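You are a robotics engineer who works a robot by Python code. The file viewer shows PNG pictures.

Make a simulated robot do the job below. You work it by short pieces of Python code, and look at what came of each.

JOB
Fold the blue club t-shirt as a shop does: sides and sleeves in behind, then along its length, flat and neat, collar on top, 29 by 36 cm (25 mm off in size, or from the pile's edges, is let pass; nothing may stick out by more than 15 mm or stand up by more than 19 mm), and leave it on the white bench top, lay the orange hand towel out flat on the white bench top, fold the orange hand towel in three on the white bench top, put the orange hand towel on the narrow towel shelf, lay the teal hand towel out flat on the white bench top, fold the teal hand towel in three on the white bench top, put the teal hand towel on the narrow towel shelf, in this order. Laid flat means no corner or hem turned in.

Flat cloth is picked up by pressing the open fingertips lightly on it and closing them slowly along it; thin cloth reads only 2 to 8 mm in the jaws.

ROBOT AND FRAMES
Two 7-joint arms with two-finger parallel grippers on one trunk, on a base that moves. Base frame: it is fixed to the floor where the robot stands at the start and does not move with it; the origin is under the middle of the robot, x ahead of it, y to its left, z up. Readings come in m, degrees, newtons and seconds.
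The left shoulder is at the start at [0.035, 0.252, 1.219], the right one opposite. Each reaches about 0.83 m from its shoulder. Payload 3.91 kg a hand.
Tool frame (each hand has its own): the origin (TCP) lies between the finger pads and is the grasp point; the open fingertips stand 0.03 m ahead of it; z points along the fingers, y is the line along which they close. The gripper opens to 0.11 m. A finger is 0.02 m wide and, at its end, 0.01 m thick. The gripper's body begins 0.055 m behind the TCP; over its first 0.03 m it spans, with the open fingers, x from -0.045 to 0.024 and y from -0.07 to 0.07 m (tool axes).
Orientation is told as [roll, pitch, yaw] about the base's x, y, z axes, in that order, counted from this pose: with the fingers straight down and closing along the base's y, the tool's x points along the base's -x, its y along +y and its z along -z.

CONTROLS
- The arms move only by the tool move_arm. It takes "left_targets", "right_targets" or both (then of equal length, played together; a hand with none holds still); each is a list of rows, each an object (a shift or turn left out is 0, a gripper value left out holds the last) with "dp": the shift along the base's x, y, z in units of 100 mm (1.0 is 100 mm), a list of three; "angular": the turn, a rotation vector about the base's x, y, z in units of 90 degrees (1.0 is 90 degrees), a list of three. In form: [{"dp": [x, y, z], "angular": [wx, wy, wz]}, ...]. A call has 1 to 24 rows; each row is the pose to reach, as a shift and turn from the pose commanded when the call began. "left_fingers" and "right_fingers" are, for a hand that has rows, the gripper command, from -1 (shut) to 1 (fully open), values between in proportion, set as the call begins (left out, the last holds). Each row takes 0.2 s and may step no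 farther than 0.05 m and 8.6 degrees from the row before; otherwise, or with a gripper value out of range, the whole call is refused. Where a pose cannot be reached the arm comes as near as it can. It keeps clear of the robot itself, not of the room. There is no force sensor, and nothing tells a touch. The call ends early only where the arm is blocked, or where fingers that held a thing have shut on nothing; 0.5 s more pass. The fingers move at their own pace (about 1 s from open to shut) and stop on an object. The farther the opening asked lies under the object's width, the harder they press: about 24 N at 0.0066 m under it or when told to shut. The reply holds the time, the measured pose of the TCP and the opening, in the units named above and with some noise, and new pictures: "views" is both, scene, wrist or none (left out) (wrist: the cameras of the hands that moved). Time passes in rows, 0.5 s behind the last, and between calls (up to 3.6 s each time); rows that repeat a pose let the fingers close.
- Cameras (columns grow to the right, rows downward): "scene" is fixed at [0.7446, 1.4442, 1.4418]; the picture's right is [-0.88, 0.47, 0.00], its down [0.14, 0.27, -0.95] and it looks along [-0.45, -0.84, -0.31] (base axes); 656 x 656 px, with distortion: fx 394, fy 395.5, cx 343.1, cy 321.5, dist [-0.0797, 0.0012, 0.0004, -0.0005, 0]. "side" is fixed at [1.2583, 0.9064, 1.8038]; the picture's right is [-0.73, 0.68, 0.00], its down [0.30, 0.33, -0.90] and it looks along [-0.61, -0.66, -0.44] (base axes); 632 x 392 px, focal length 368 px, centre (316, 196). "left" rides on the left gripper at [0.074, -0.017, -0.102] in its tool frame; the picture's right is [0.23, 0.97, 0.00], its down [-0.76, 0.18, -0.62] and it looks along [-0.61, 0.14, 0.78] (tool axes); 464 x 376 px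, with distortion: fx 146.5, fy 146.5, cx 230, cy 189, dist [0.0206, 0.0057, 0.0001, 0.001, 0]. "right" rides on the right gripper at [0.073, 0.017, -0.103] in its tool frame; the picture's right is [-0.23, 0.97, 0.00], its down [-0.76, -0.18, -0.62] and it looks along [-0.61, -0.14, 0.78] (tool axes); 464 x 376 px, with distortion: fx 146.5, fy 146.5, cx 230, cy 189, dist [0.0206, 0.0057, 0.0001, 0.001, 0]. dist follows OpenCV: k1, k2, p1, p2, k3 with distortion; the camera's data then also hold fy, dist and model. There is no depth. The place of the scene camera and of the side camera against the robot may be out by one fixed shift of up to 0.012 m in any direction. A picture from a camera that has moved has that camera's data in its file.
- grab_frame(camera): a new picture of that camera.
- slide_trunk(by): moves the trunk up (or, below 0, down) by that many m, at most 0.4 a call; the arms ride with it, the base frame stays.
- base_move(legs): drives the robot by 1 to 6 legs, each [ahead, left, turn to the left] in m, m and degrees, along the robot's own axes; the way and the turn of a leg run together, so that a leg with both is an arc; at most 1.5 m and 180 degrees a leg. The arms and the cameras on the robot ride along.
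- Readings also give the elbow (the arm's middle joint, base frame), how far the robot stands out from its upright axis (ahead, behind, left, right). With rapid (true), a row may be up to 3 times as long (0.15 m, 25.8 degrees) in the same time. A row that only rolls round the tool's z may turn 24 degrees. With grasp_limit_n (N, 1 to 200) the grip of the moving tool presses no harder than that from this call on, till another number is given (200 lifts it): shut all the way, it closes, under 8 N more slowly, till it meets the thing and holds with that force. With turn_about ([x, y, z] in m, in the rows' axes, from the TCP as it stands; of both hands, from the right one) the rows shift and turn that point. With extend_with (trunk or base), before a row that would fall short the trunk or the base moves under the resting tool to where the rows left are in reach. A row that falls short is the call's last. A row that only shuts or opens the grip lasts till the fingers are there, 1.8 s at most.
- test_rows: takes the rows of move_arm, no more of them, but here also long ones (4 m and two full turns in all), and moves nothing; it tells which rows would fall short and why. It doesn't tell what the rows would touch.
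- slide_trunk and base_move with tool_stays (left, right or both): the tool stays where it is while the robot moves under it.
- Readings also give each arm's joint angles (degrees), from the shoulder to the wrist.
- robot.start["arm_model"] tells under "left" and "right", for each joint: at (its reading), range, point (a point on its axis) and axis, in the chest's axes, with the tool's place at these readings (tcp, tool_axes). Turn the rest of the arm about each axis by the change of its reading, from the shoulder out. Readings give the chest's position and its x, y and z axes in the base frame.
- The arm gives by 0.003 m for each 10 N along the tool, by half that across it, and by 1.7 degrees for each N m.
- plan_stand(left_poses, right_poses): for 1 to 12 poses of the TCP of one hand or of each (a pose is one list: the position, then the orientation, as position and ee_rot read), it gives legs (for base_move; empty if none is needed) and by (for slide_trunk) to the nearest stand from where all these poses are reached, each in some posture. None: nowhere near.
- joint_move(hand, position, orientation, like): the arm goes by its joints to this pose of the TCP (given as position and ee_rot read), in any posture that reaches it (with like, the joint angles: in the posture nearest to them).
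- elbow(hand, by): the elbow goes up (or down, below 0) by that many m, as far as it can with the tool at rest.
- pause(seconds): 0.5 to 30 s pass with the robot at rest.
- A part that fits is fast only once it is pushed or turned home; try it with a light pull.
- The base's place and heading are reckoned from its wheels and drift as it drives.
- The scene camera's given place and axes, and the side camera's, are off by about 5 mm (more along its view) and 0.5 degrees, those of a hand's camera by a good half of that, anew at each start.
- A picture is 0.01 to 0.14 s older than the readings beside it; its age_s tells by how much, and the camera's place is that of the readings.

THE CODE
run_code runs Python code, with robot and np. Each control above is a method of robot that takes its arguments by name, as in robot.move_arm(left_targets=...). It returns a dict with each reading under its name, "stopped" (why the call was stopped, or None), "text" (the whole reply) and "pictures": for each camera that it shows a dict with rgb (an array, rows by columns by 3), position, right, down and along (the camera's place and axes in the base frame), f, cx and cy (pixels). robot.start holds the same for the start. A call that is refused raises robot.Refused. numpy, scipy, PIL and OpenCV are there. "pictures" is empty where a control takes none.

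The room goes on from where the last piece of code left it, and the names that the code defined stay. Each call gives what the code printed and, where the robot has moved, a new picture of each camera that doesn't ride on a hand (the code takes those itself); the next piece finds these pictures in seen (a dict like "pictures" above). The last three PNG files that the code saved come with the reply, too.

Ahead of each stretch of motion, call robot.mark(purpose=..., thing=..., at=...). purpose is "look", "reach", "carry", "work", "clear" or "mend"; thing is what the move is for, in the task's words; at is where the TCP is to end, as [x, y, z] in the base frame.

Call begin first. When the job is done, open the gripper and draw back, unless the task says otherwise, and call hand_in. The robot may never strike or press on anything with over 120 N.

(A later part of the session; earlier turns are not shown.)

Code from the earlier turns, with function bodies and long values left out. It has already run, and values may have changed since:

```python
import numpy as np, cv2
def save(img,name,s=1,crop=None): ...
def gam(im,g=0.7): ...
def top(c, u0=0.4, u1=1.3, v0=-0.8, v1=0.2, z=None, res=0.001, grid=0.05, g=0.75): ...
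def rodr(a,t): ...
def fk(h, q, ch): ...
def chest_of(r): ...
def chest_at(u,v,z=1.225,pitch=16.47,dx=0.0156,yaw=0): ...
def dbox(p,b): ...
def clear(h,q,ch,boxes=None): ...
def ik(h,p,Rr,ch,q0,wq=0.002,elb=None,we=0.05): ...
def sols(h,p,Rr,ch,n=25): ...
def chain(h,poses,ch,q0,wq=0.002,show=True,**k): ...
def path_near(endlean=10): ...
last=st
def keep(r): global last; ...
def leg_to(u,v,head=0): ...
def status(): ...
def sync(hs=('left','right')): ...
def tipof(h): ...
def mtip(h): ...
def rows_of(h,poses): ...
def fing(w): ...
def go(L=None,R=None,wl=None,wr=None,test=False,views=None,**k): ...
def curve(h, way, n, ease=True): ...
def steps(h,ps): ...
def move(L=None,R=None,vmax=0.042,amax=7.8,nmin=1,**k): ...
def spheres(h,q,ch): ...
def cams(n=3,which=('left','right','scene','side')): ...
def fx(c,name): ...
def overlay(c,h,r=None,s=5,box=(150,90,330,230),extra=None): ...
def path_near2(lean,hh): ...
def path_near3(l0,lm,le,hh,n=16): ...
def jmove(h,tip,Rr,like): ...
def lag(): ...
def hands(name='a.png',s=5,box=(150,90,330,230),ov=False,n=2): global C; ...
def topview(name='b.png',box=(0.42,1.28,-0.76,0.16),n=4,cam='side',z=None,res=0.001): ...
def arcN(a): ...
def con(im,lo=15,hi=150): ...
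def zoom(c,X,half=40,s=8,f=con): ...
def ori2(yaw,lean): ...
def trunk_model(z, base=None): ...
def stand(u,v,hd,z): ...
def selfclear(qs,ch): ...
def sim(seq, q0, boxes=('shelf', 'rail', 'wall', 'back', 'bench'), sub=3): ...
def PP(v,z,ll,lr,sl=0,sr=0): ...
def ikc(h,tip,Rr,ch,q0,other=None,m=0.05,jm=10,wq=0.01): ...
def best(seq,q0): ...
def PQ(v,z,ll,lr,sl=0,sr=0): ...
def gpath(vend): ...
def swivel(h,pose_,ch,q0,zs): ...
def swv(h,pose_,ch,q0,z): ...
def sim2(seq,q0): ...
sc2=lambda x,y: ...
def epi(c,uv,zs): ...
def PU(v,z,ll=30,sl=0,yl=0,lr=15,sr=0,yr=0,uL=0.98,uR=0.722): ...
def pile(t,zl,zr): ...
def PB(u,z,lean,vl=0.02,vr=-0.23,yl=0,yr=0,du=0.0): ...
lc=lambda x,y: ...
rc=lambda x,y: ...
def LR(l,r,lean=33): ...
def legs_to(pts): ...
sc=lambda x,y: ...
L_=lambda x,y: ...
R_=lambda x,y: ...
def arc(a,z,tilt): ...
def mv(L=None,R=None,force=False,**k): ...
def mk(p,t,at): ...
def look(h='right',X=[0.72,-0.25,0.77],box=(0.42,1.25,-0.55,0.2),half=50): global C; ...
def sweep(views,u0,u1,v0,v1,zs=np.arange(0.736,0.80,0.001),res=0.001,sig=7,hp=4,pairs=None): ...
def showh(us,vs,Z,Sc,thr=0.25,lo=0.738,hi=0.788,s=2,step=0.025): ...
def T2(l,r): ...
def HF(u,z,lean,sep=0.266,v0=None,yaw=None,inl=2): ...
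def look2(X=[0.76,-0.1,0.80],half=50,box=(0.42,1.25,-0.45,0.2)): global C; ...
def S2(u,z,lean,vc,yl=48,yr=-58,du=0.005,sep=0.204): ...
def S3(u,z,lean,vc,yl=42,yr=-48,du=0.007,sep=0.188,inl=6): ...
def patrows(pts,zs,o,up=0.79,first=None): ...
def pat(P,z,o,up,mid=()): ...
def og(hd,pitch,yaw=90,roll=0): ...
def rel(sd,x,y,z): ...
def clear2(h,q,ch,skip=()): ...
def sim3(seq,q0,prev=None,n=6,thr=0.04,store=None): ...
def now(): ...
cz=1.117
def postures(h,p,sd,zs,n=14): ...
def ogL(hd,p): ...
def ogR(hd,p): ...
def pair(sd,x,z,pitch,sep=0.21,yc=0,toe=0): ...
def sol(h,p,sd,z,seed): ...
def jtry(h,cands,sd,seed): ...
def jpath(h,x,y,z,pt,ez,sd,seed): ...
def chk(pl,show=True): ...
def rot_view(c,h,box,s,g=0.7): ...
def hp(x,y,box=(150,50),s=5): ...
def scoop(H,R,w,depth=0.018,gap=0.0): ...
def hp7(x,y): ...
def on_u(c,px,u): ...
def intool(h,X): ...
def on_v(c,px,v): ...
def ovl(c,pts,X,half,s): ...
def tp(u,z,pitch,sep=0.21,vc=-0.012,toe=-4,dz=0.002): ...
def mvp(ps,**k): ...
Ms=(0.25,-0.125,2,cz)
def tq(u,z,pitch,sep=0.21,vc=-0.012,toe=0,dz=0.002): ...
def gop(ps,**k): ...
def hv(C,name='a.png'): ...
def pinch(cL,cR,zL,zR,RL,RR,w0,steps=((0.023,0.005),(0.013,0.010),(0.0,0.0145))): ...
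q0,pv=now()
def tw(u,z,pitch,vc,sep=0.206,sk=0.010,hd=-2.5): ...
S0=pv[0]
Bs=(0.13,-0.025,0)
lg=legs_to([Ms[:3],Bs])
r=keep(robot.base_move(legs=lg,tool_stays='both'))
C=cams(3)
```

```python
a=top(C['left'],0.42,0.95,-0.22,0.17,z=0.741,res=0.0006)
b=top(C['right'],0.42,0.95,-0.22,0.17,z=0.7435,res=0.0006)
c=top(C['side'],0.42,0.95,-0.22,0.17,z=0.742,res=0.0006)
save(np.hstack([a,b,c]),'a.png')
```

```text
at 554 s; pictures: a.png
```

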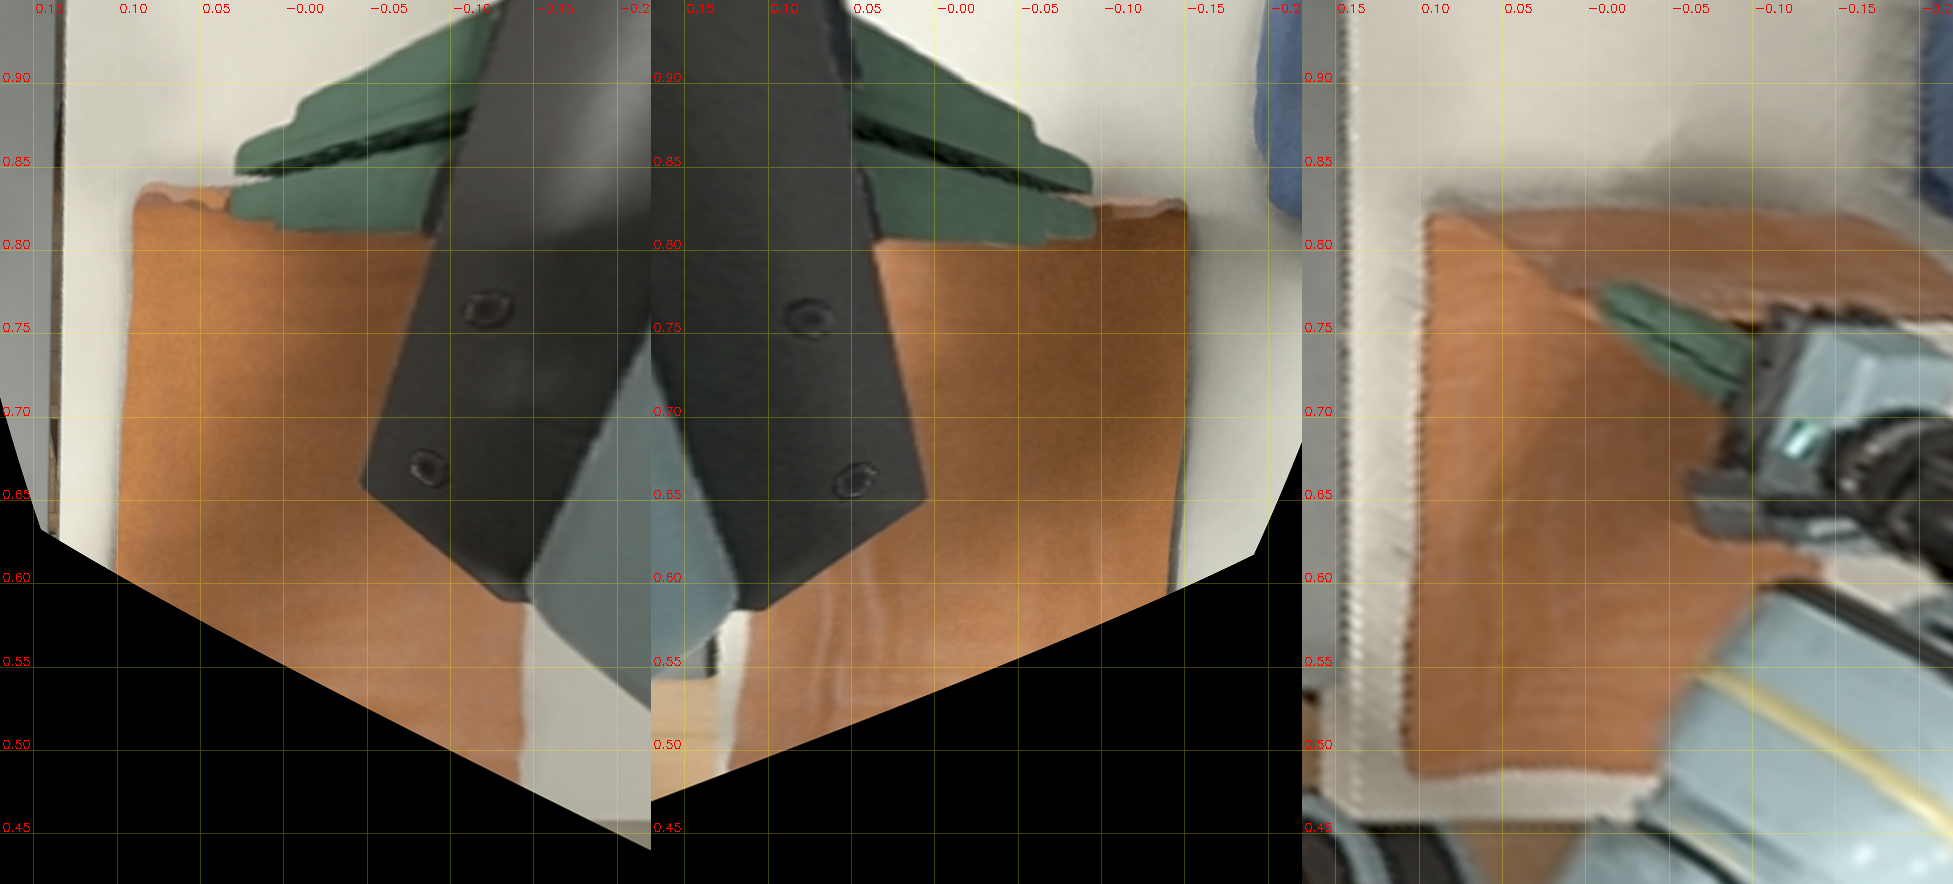

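```python
r=mvp([tw(0.755,0.832,21,-0.028),tw(0.72,0.818,28,-0.026),tw(0.675,0.782,38,-0.0235),tw(0.654,0.758,42,-0.0225)],vmax=0.025)
status()
C=cams(3)
a=top(C['left'],0.42,0.90,-0.22,0.17,z=0.744,res=0.0006)
b=top(C['right'],0.42,0.90,-0.22,0.17,z=0.746,res=0.0006)
c=top(C['side'],0.42,0.90,-0.22,0.17,z=0.745,res=0.0006)
save(np.hstack([a,b,c]),'a.png')
save(np.hstack([gam(C['left']['rgb'],0.8),gam(C['right']['rgb'],0.8)]),'b.png',2)
save(np.hstack([zoom(C['scene'],[0.68,-0.03,0.76],60,6),zoom(C['side'],[0.68,-0.03,0.76],60,6)]),'c.png')
```

```text
rows 9 ok True err 0.0 {'left': ([106, 35, 91, 117, 63, 82, 37], [90, 35, -91, 117, 18, -81, -3]), 'right': ([112, 30, 103, 117, 69, 85, 27], [100, 29, -103, 117, 22, -85, 11])} {'lbenchH': 0.034, 'rbenchH': 0.036}
t 556.1 base [ 0.1322 -0.0269] 0.1 chest [ 0.185  -0.028   1.1159] pitch 29.3
left tip [0.6586 0.0802 0.7584] rpy [ 41.8  -0.2 -92.6] w 0.0026 [ 91.  35. -92. 117.  18. -81.  -2.] elb [0.46 0.39 0.97] ('back', 0.592)
right tip [ 0.6488 -0.1253  0.7597] rpy [-41.7   0.1  87.5] w 0.0026 [ 101.   29. -104.  117.   23.  -84.   12.] elb [ 0.49 -0.42  1.  ] ('rail', 0.125)
crop 111 316 6
crop 190 240 6
at 556 s; pictures: scene, side, a.png, b.png, c.png
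```

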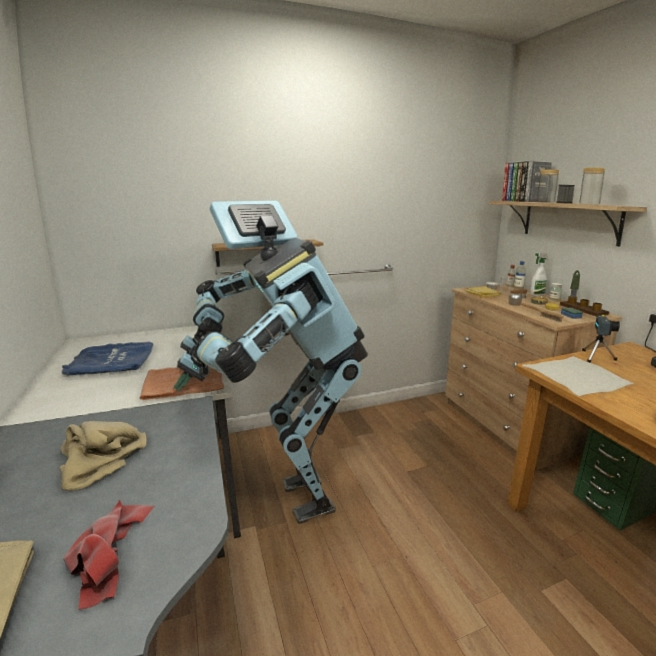

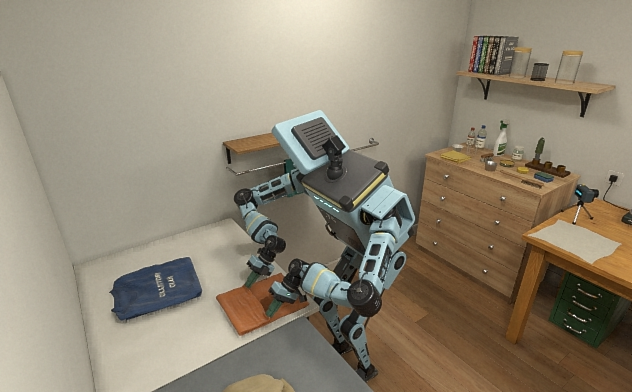

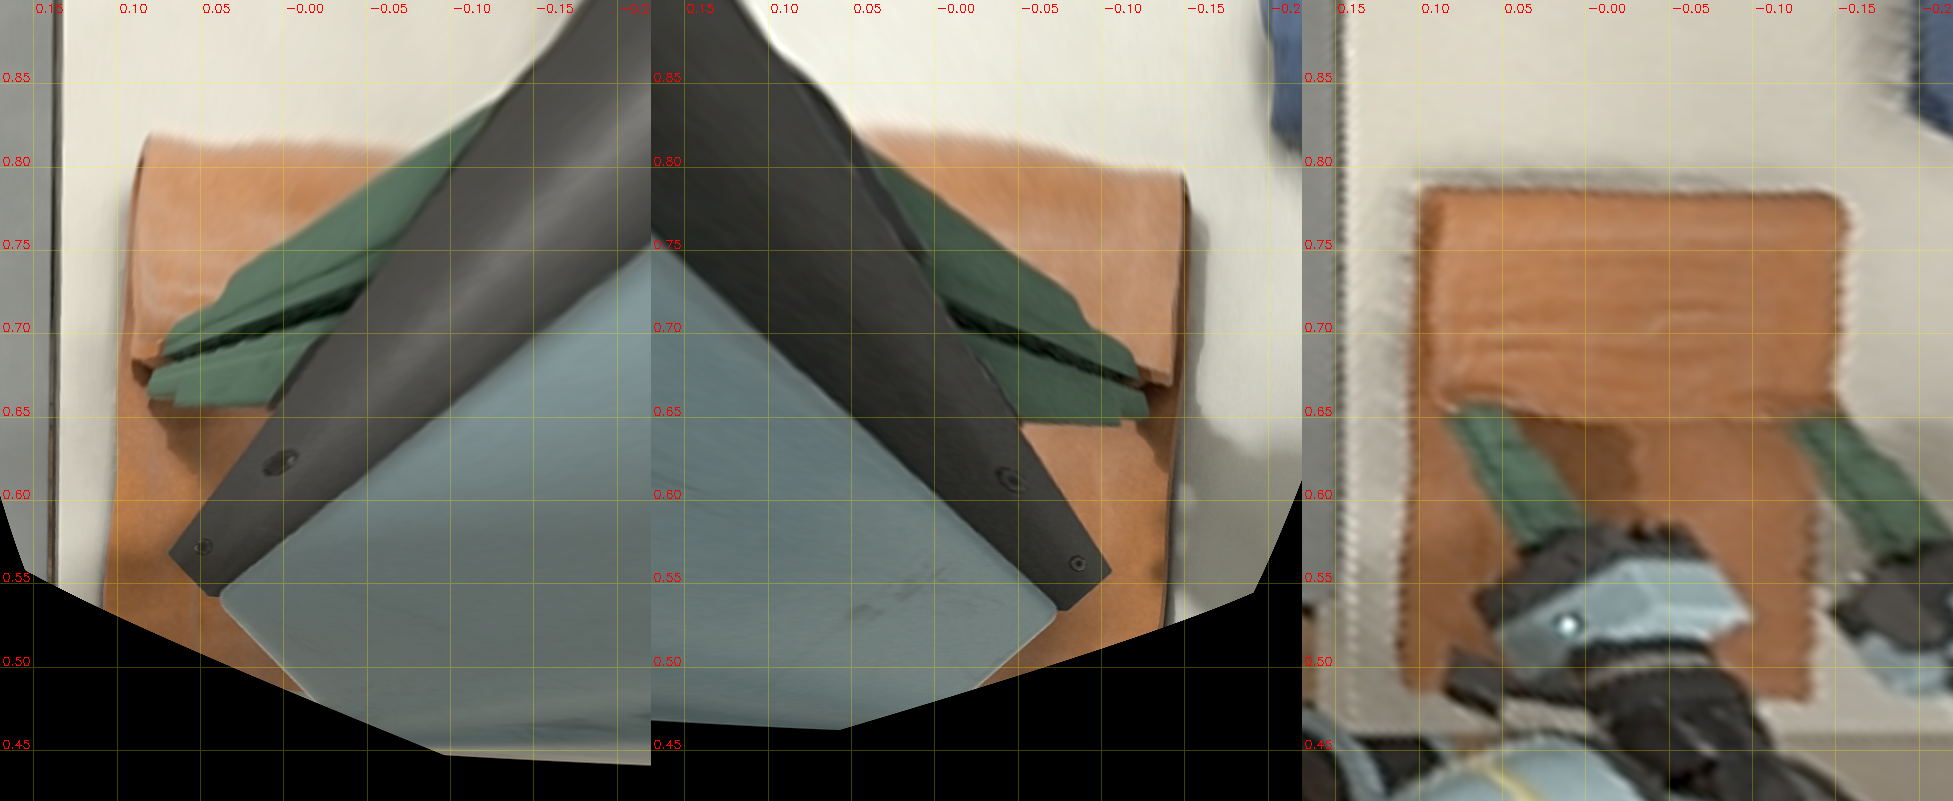

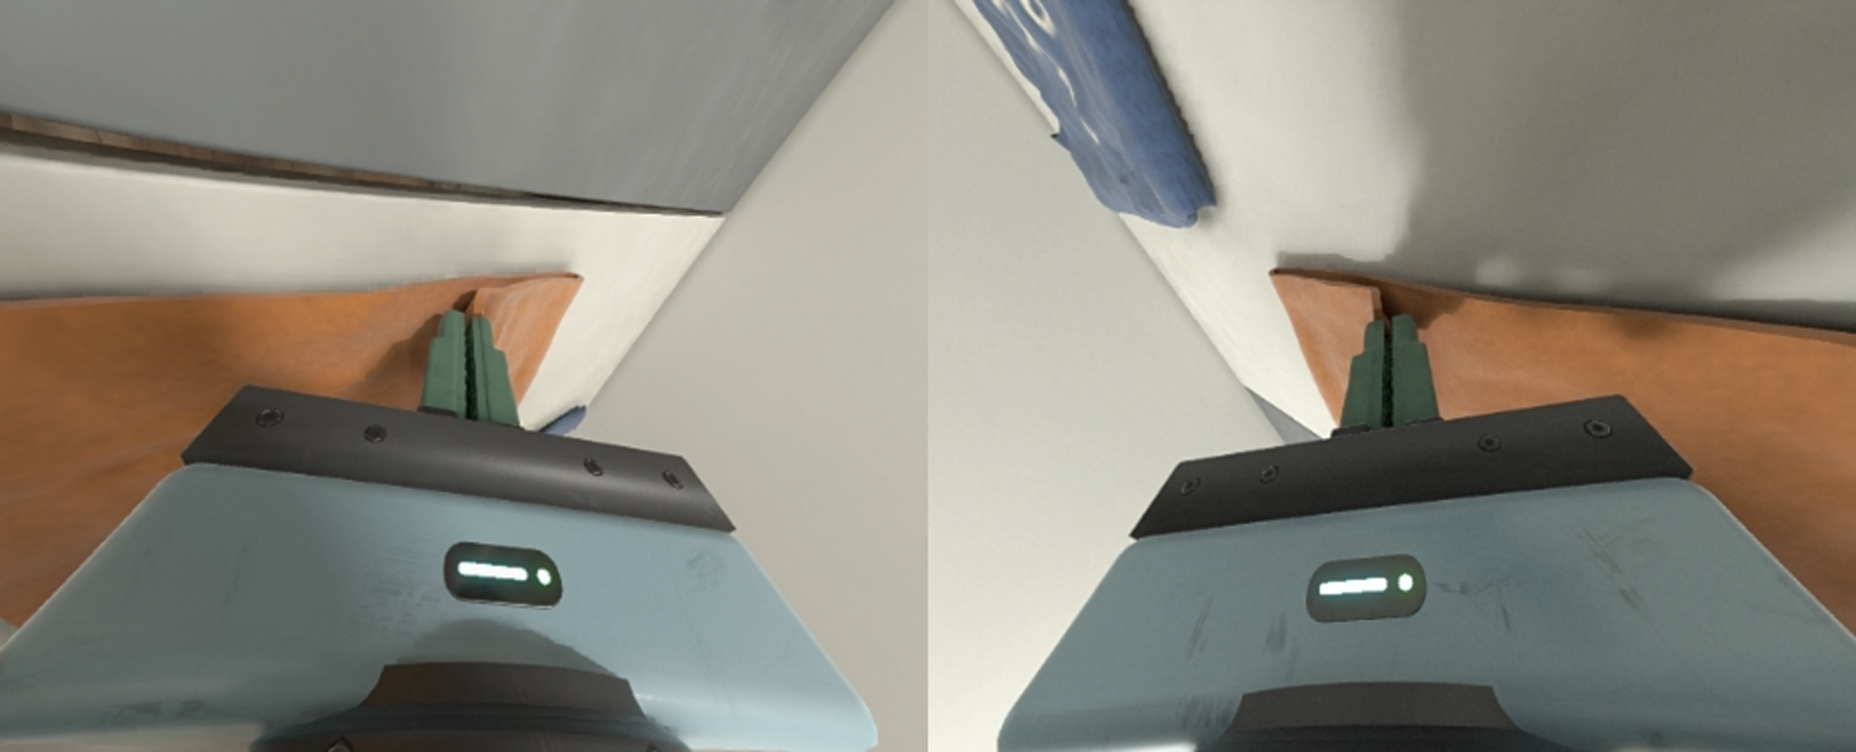

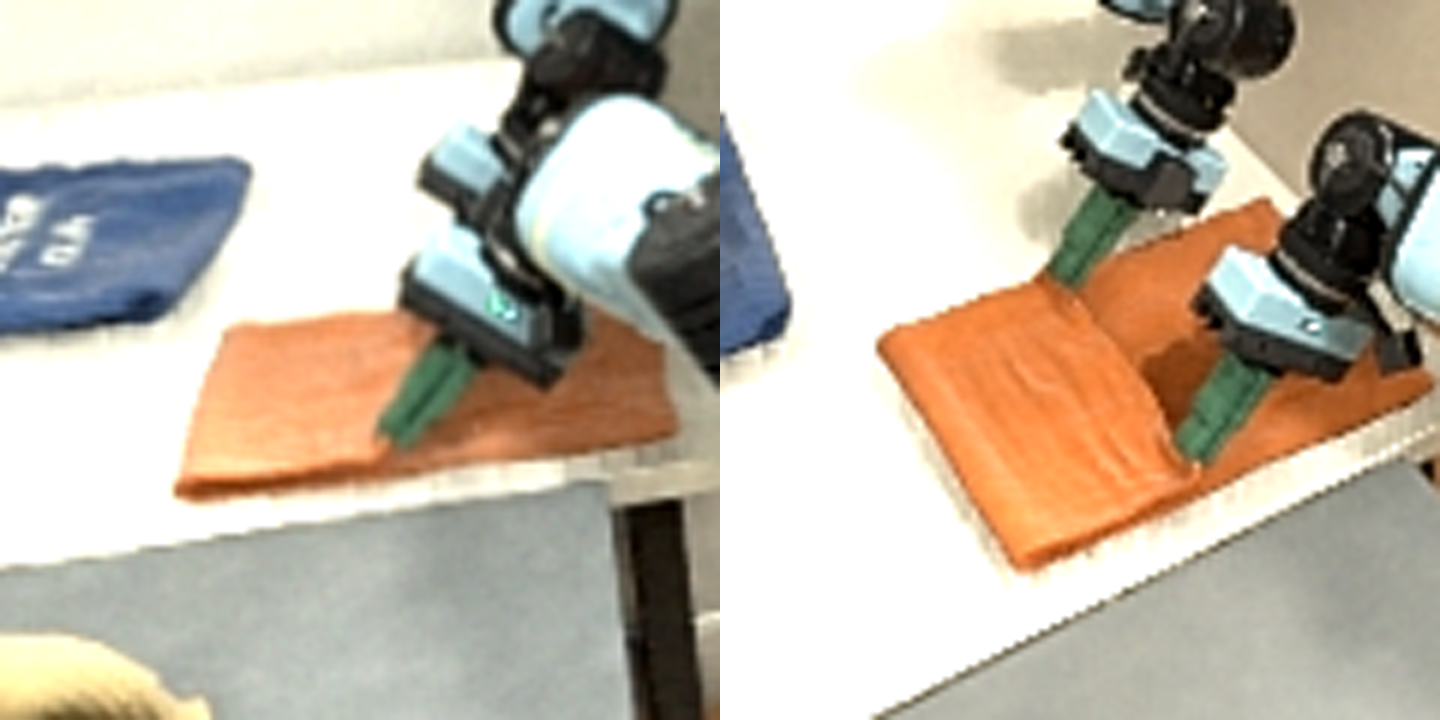

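```python
mk('clear','orange hand towel',[0.61,-0.022,0.80])
p=tw(0.654,0.758,42,-0.0225)
r=gop([p],wl=0.016,wr=0.016)
r=mvp([tw(0.640,0.762,42,-0.0225),tw(0.628,0.778,40,-0.0225)],vmax=0.015)
status()
C=cams(2)
hv(C,'b.png')
save(np.hstack([zoom(C['scene'],[0.68,-0.03,0.76],60,6),zoom(C['side'],[0.68,-0.03,0.76],60,6)]),'c.png')
```

```text
rows 1 ok True err 0.0 {'left': ([91, 34, 92, 117, 18, 81, 2], [91, 34, -92, 117, 18, -81, -2]), 'right': ([101, 29, 104, 117, 22, 84, 12], [101, 29, -104, 117, 22, -84, 12])} {'lbenchH': 0.034, 'rbenchH': 0.036}
rows 3 ok True err 0.0 {'left': ([92, 35, 93, 123, 22, 86, 2], [92, 35, -91, 123, 22, -86, -2]), 'right': ([102, 30, 105, 123, 26, 89, 13], [102, 30, -103, 123, 26, -89, 13])} {'lbenchH': 0.036, 'rbenchH': 0.038}
t 557.8 base [ 0.1322 -0.0269] 0.2 chest [ 0.185  -0.0279  1.1159] pitch 29.3
left tip [0.6323 0.081  0.778 ] rpy [ 39.9  -0.1 -92.6] w 0.0155 [ 91.  36. -91. 123.  22. -86.  -2.] elb [0.46 0.39 0.97] ('shelf', 0.615)
right tip [ 0.6229 -0.126   0.7795] rpy [-39.8  -0.1  87.6] w 0.0155 [ 102.   30. -102.  123.   26.  -89.   12.] elb [ 0.49 -0.42  1.01] ('rail', 0.119)
crop 111 316 6
crop 190 240 6
at 558 s; pictures: scene, side, b.png, c.png
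```

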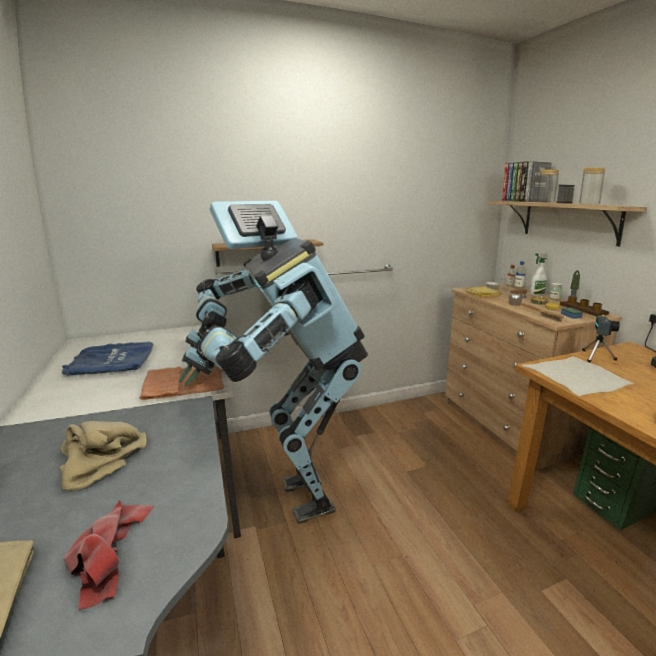

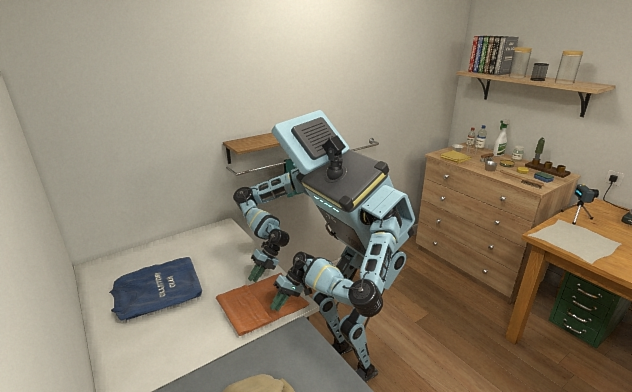

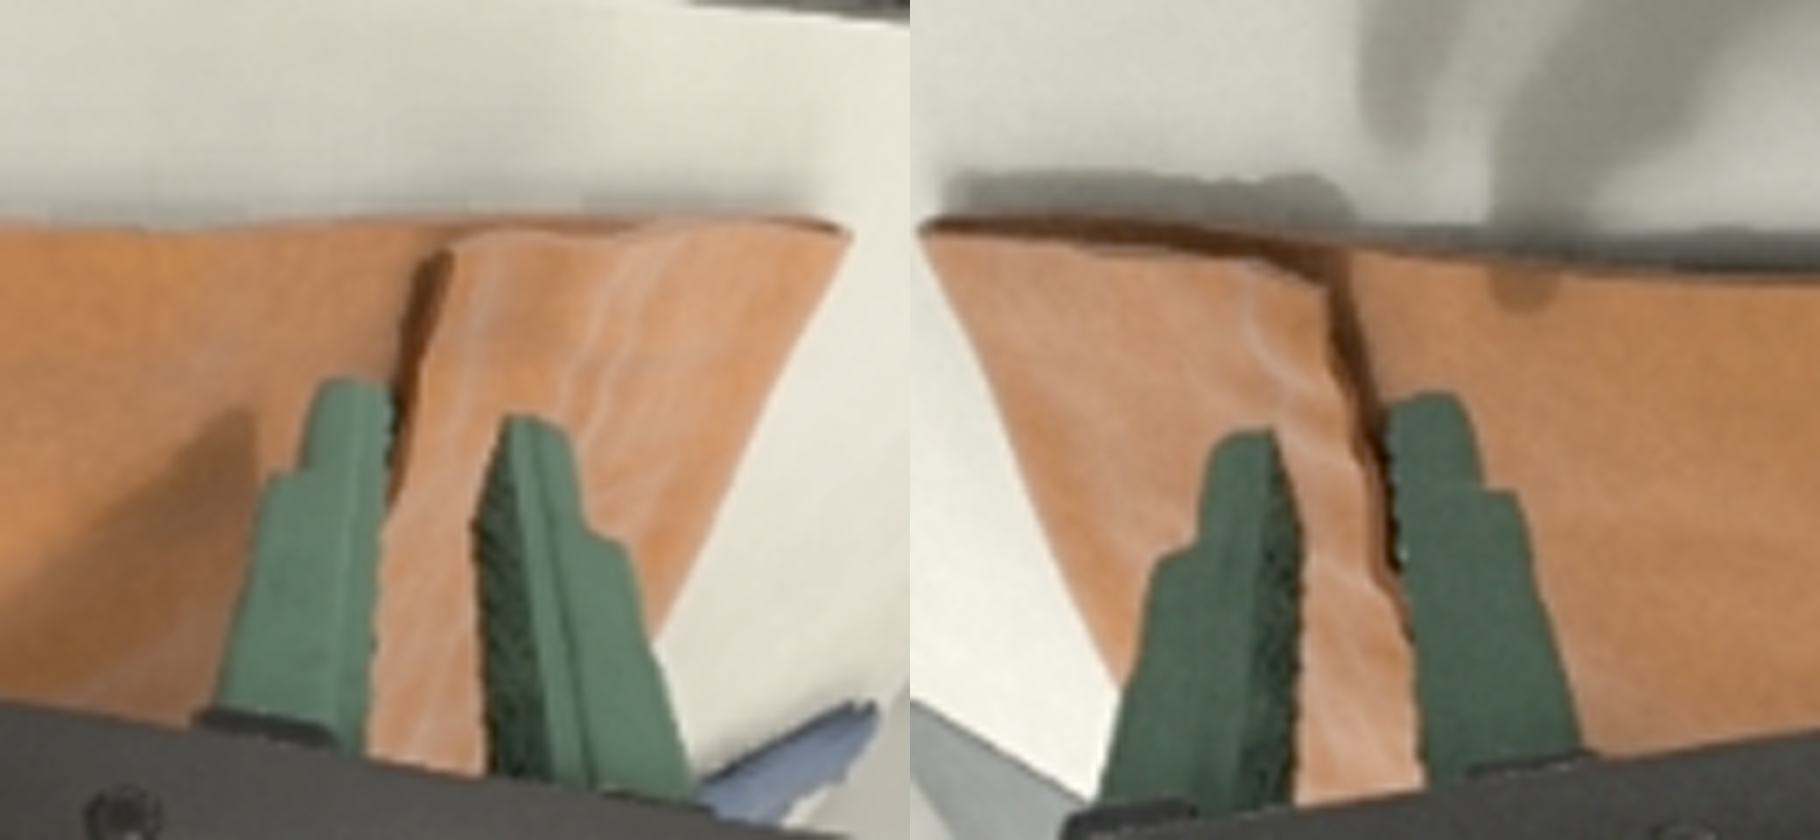

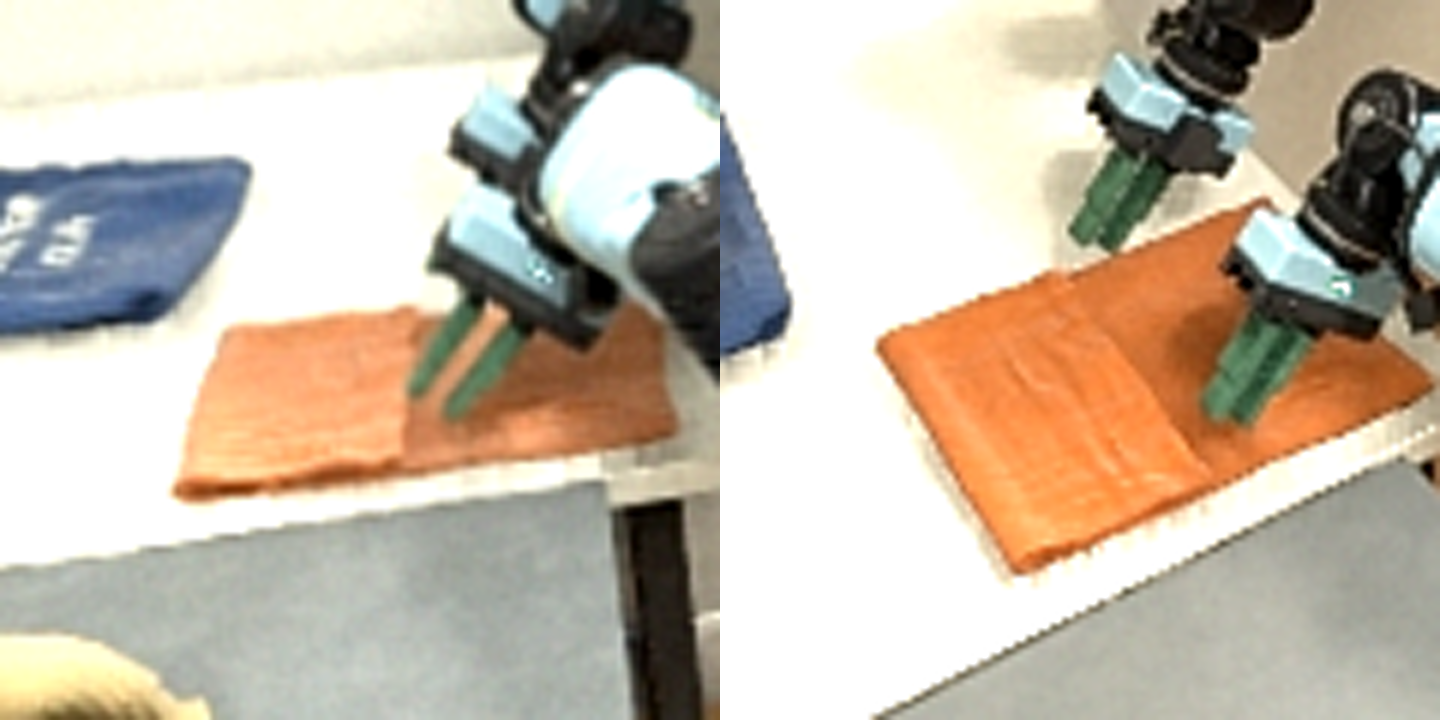

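```python
mk('reach','orange hand towel',[0.78,-0.03,0.775])
r=mvp([tw(0.66,0.795,30,-0.024),tw(0.73,0.80,10,-0.027),tw(0.776,0.785,-3,-0.029,sep=0.19)],vmax=0.04,wl=0.04,wr=0.04)
status()
C=cams(3)
a=top(C['left'],0.58,0.90,-0.22,0.17,z=0.745,res=0.0005)
b=top(C['right'],0.58,0.90,-0.22,0.17,z=0.7475,res=0.0005)
save(np.hstack([a,b]),'a.png')
hv(C,'b.png')
save(np.hstack([zoom(C['scene'],[0.72,-0.03,0.76],60,6),zoom(C['side'],[0.72,-0.03,0.76],60,6)]),'c.png')
```

```text
rows 7 ok True err 0.0 {'left': ([105, 35, 88, 120, 73, 90, 57], [105, 5, -76, 42, 73, -90, -57]), 'right': ([108, 31, 99, 120, 81, 87, 48], [107, 8, -85, 48, 81, -87, -48])} {}
t 559.8 base [ 0.1321 -0.0269] 0.2 chest [ 0.1845 -0.0276  1.1166] pitch 29.3
left tip [0.7809 0.0663 0.7851] rpy [ -3.   -0.3 -92.5] w 0.0403 [105.   5. -78.  42.  75. -89. -56.] elb [0.53 0.22 1.03] ('back', 0.383)
right tip [ 0.7703 -0.1237  0.7871] rpy [ 3.1  0.  87.4] w 0.0396 [108.   8. -87.  48.  83. -86. -48.] elb [ 0.53 -0.3   1.04] ('shelf', 0.191)
crop 101 317 6
crop 181 244 6
at 560 s; pictures: scene, side, a.png, b.png, c.png
```

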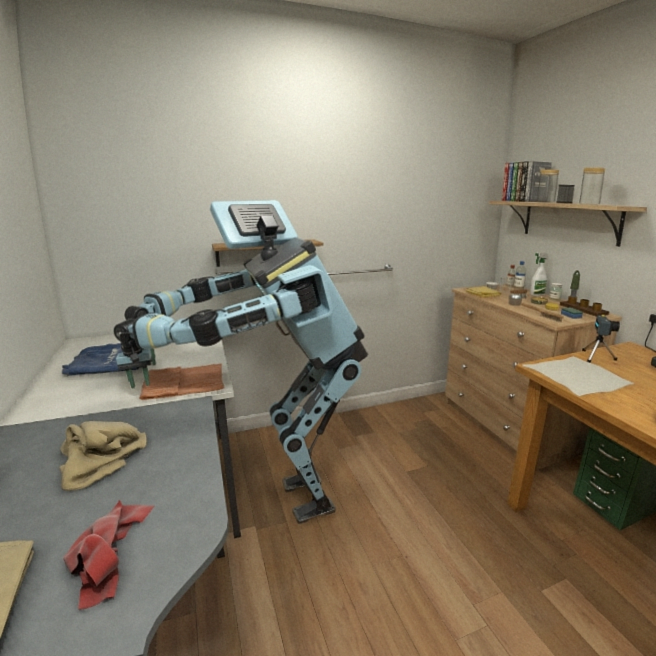

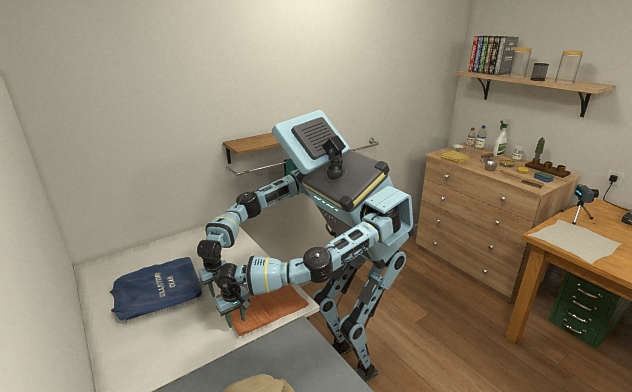

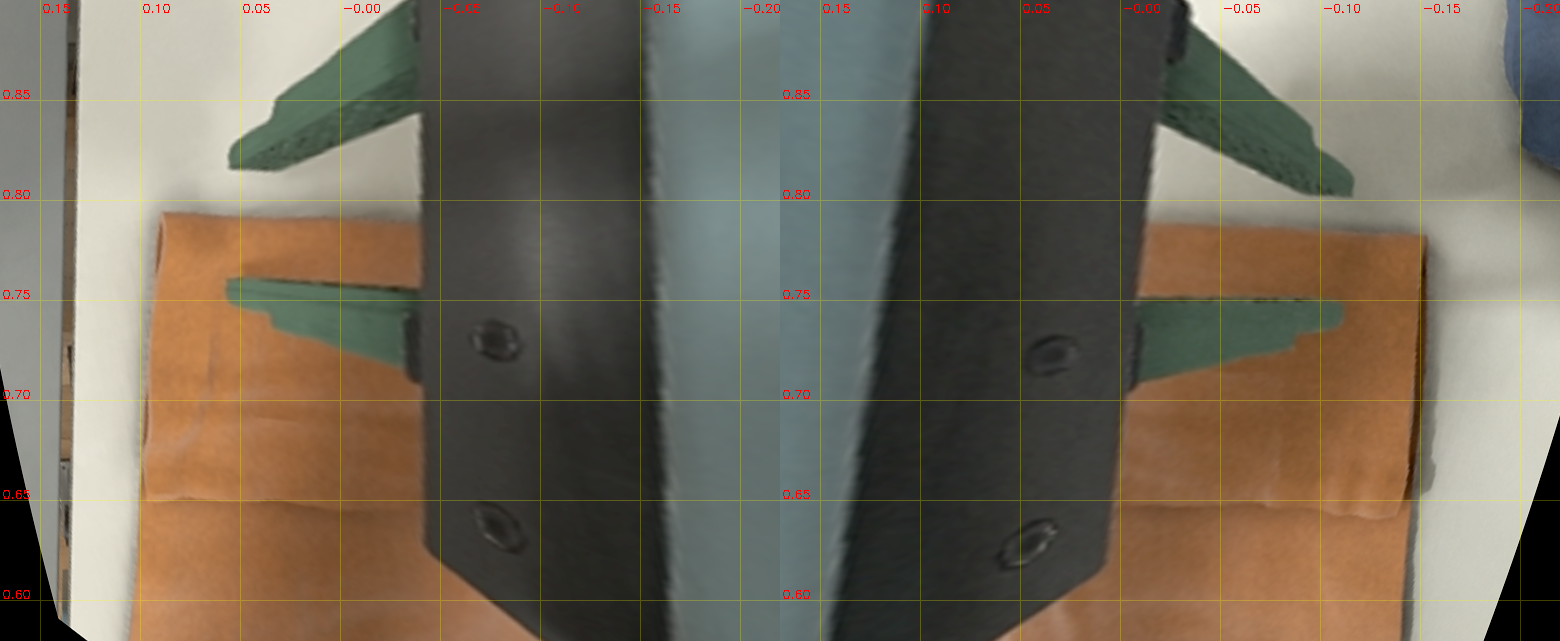

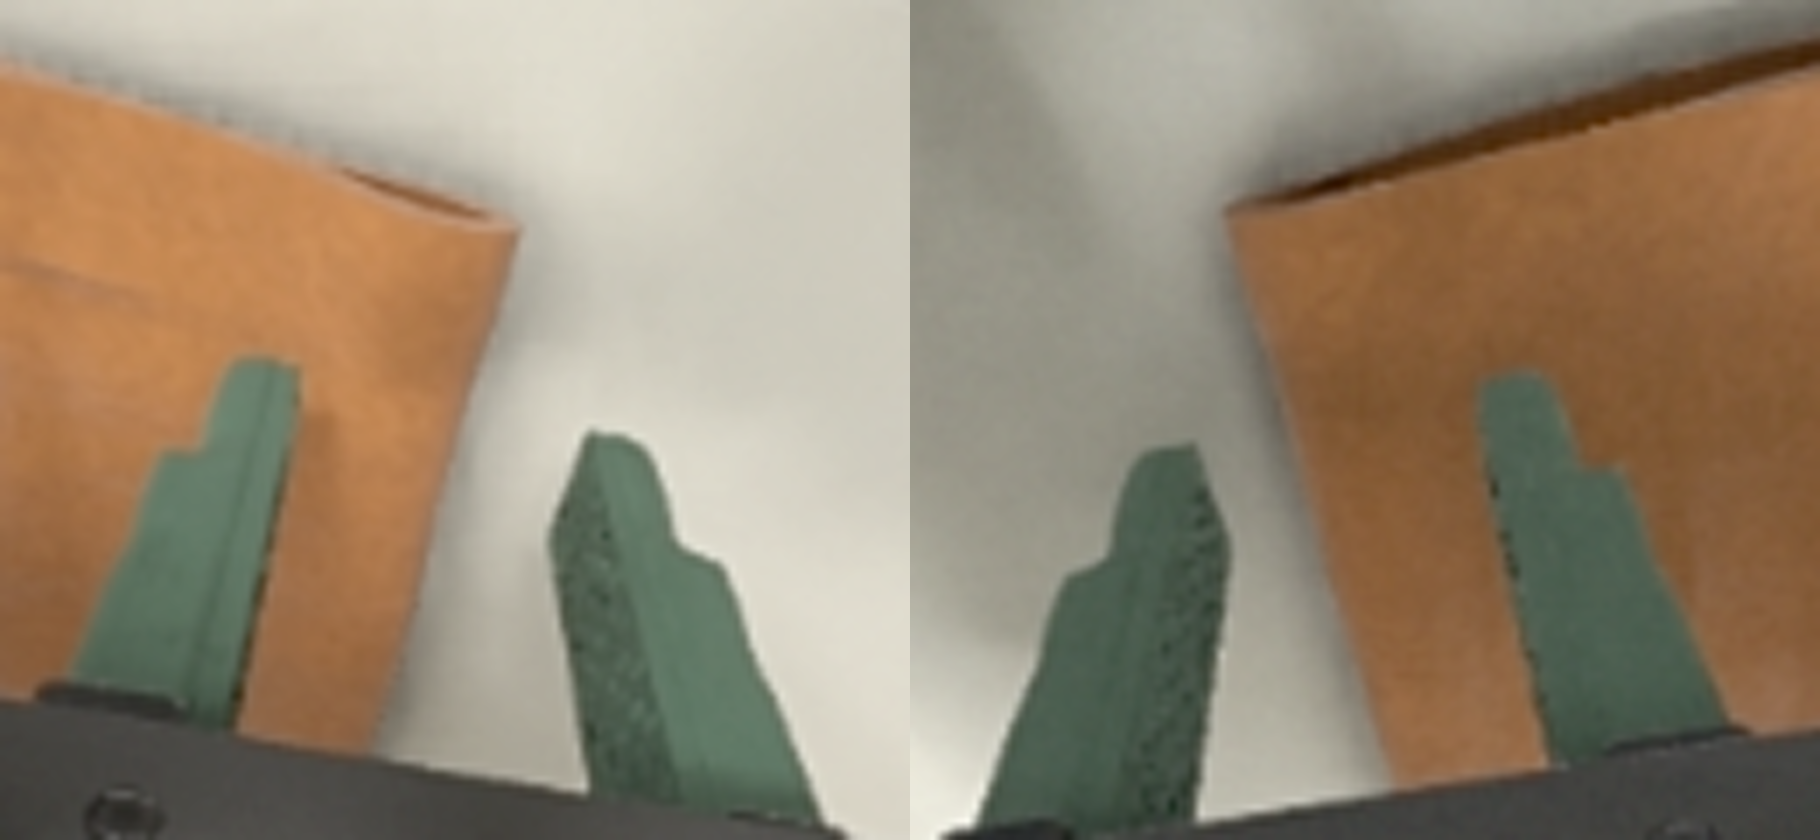

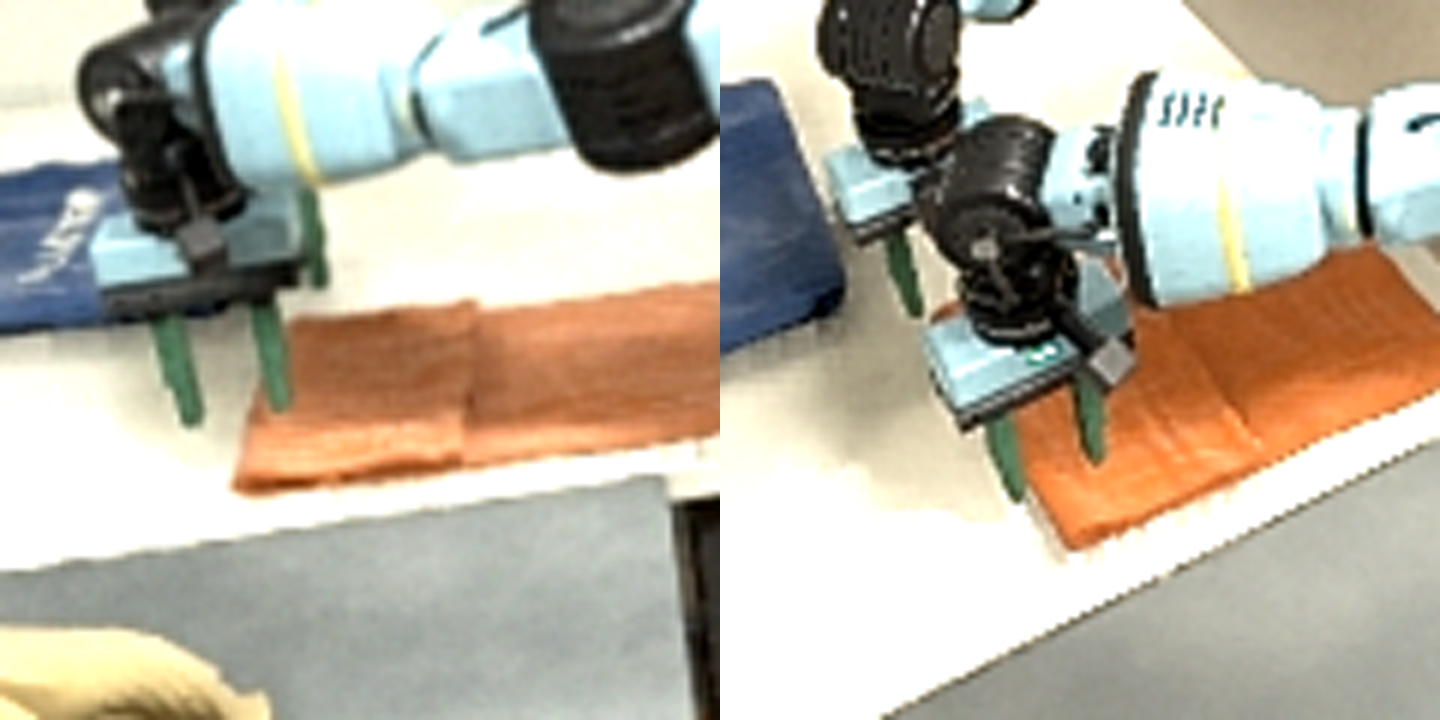

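```python
RL=ogL(-2.5,-1); RR=ogR(-2.5,-1)
cL=[0.787,0.066]; cR=[0.778,-0.126]
r=mv(L=[([cL[0],cL[1],0.756],RL),([cL[0],cL[1],0.7405],RL)],R=[([cR[0],cR[1],0.7585],RR),([cR[0],cR[1],0.7432],RR)],vmax=0.018)
status()
C=cams(2,('left','right')); hv(C,'a.png')
```

```text
rows 3 ok True err 0.0 {'left': ([105, 4, 80, 40, 74, 87, 59], [102, 3, -80, 36, 73, -83, -59]), 'right': ([107, 8, 88, 46, 82, 84, 50], [105, 6, -88, 43, 81, -80, -50])} {}
t 560.8 base [ 0.1322 -0.0269] 0.1 chest [ 0.1835 -0.0277  1.1168] pitch 29.2
left tip [0.7867 0.0659 0.7442] rpy [ -1.    0.  -92.5] w 0.0403 [102.   3. -79.  36.  72. -83. -59.] elb [0.52 0.21 1.01] ('back', 0.381)
right tip [ 0.7776 -0.1259  0.7464] rpy [ 1.1 -0.3 87.3] w 0.0392 [105.   6. -87.  43.  80. -81. -50.] elb [ 0.53 -0.29  1.02] ('shelf', 0.191)
at 561 s; pictures: scene, side, a.png
```

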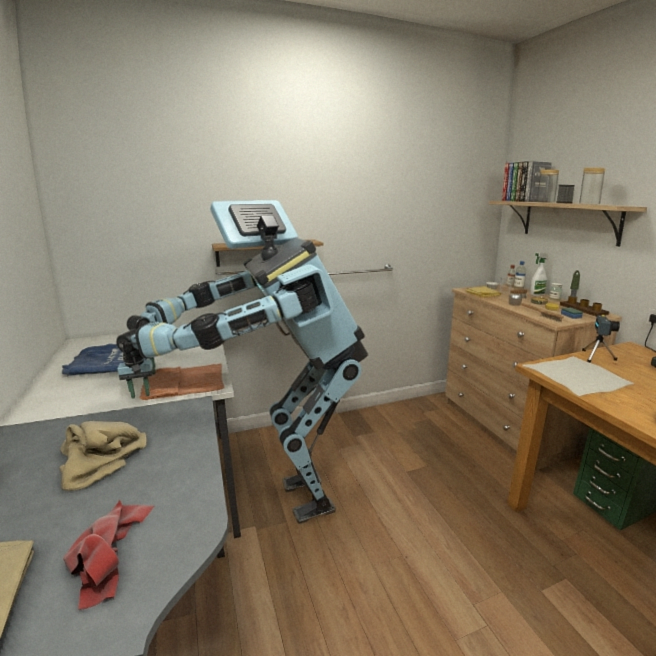

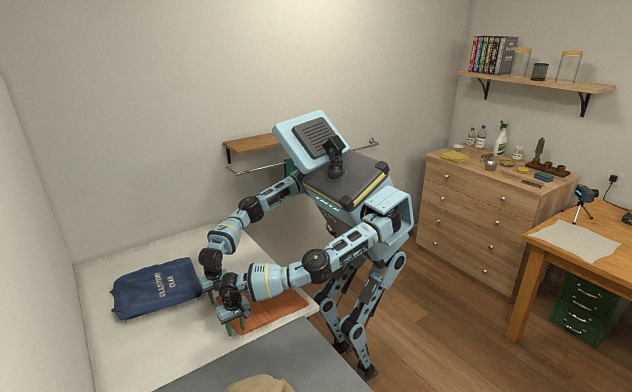

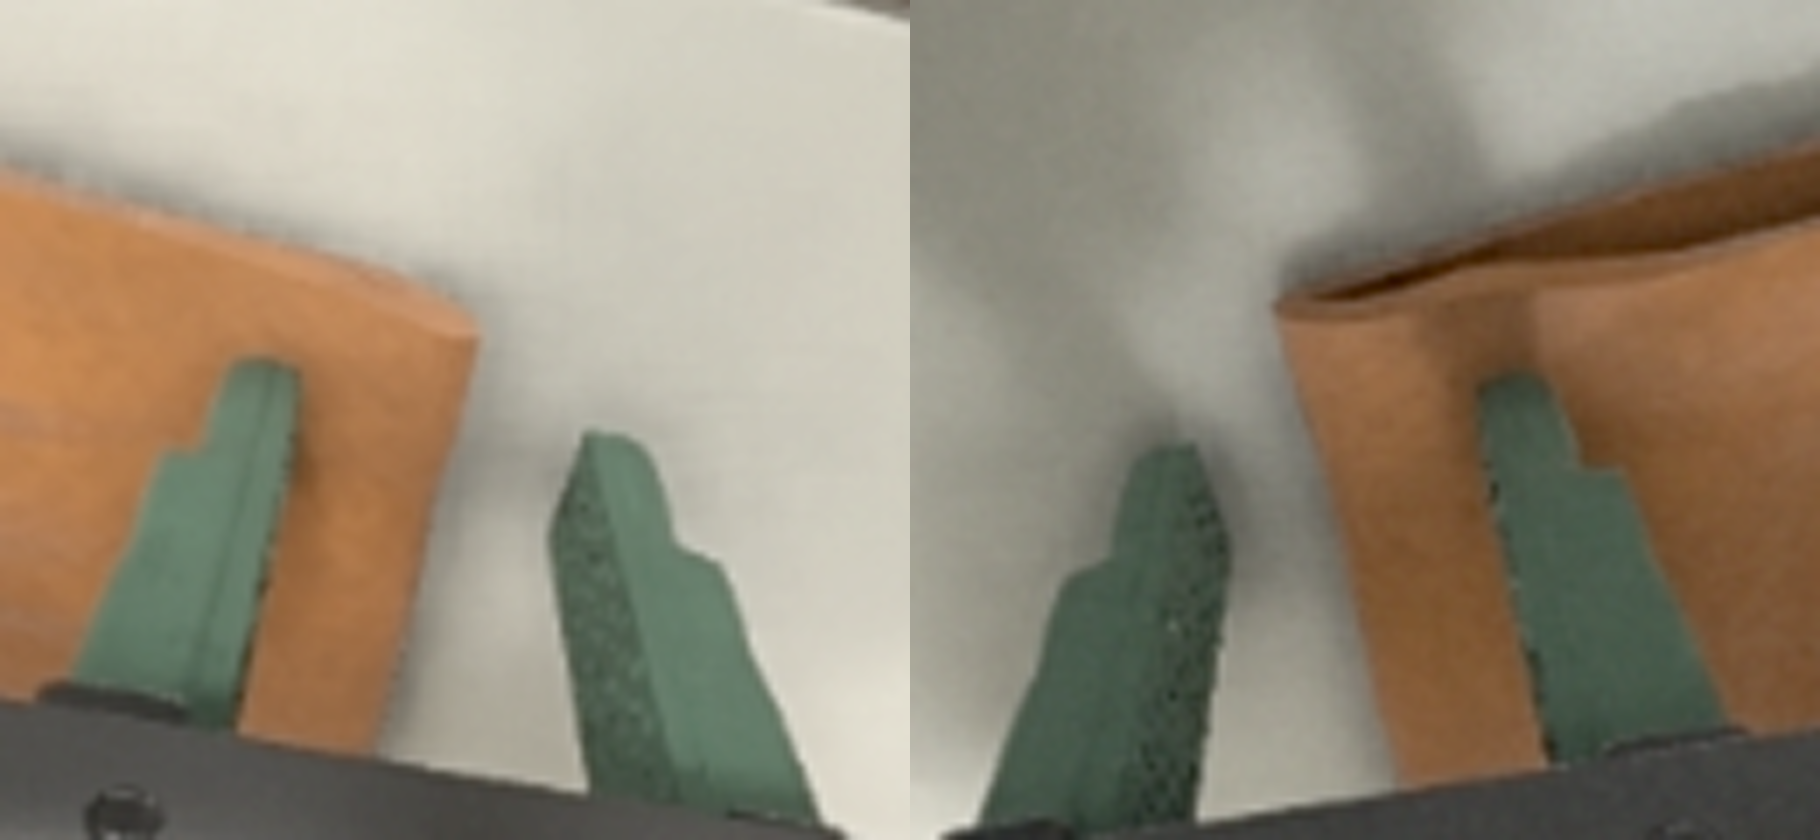

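```python
r=pinch(cL,cR,0.741,0.7437,RL,RR,0.04,steps=((0.026,0.006),(0.014,0.011),(0.0,0.014)))
status()
C=cams(2,('left','right')); hv(C,'a.png')
```

```text
t 563.3 base [ 0.1322 -0.0269] 0.2 chest [ 0.1843 -0.0275  1.1154] pitch 29.3
left tip [0.774  0.0651 0.7446] rpy [ -0.5  -0.2 -92.5] w 0.0067 [101.   7. -79.  46.  72. -84. -54.] elb [0.52 0.24 1.01] ('back', 0.395)
right tip [ 0.7641 -0.125   0.747 ] rpy [ 0.7 -0.2 87.4] w 0.0011 [105.  10. -90.  52.  81. -80. -45.] elb [ 0.53 -0.31  1.03] ('shelf', 0.192)
at 563 s; pictures: scene, side, a.png
```

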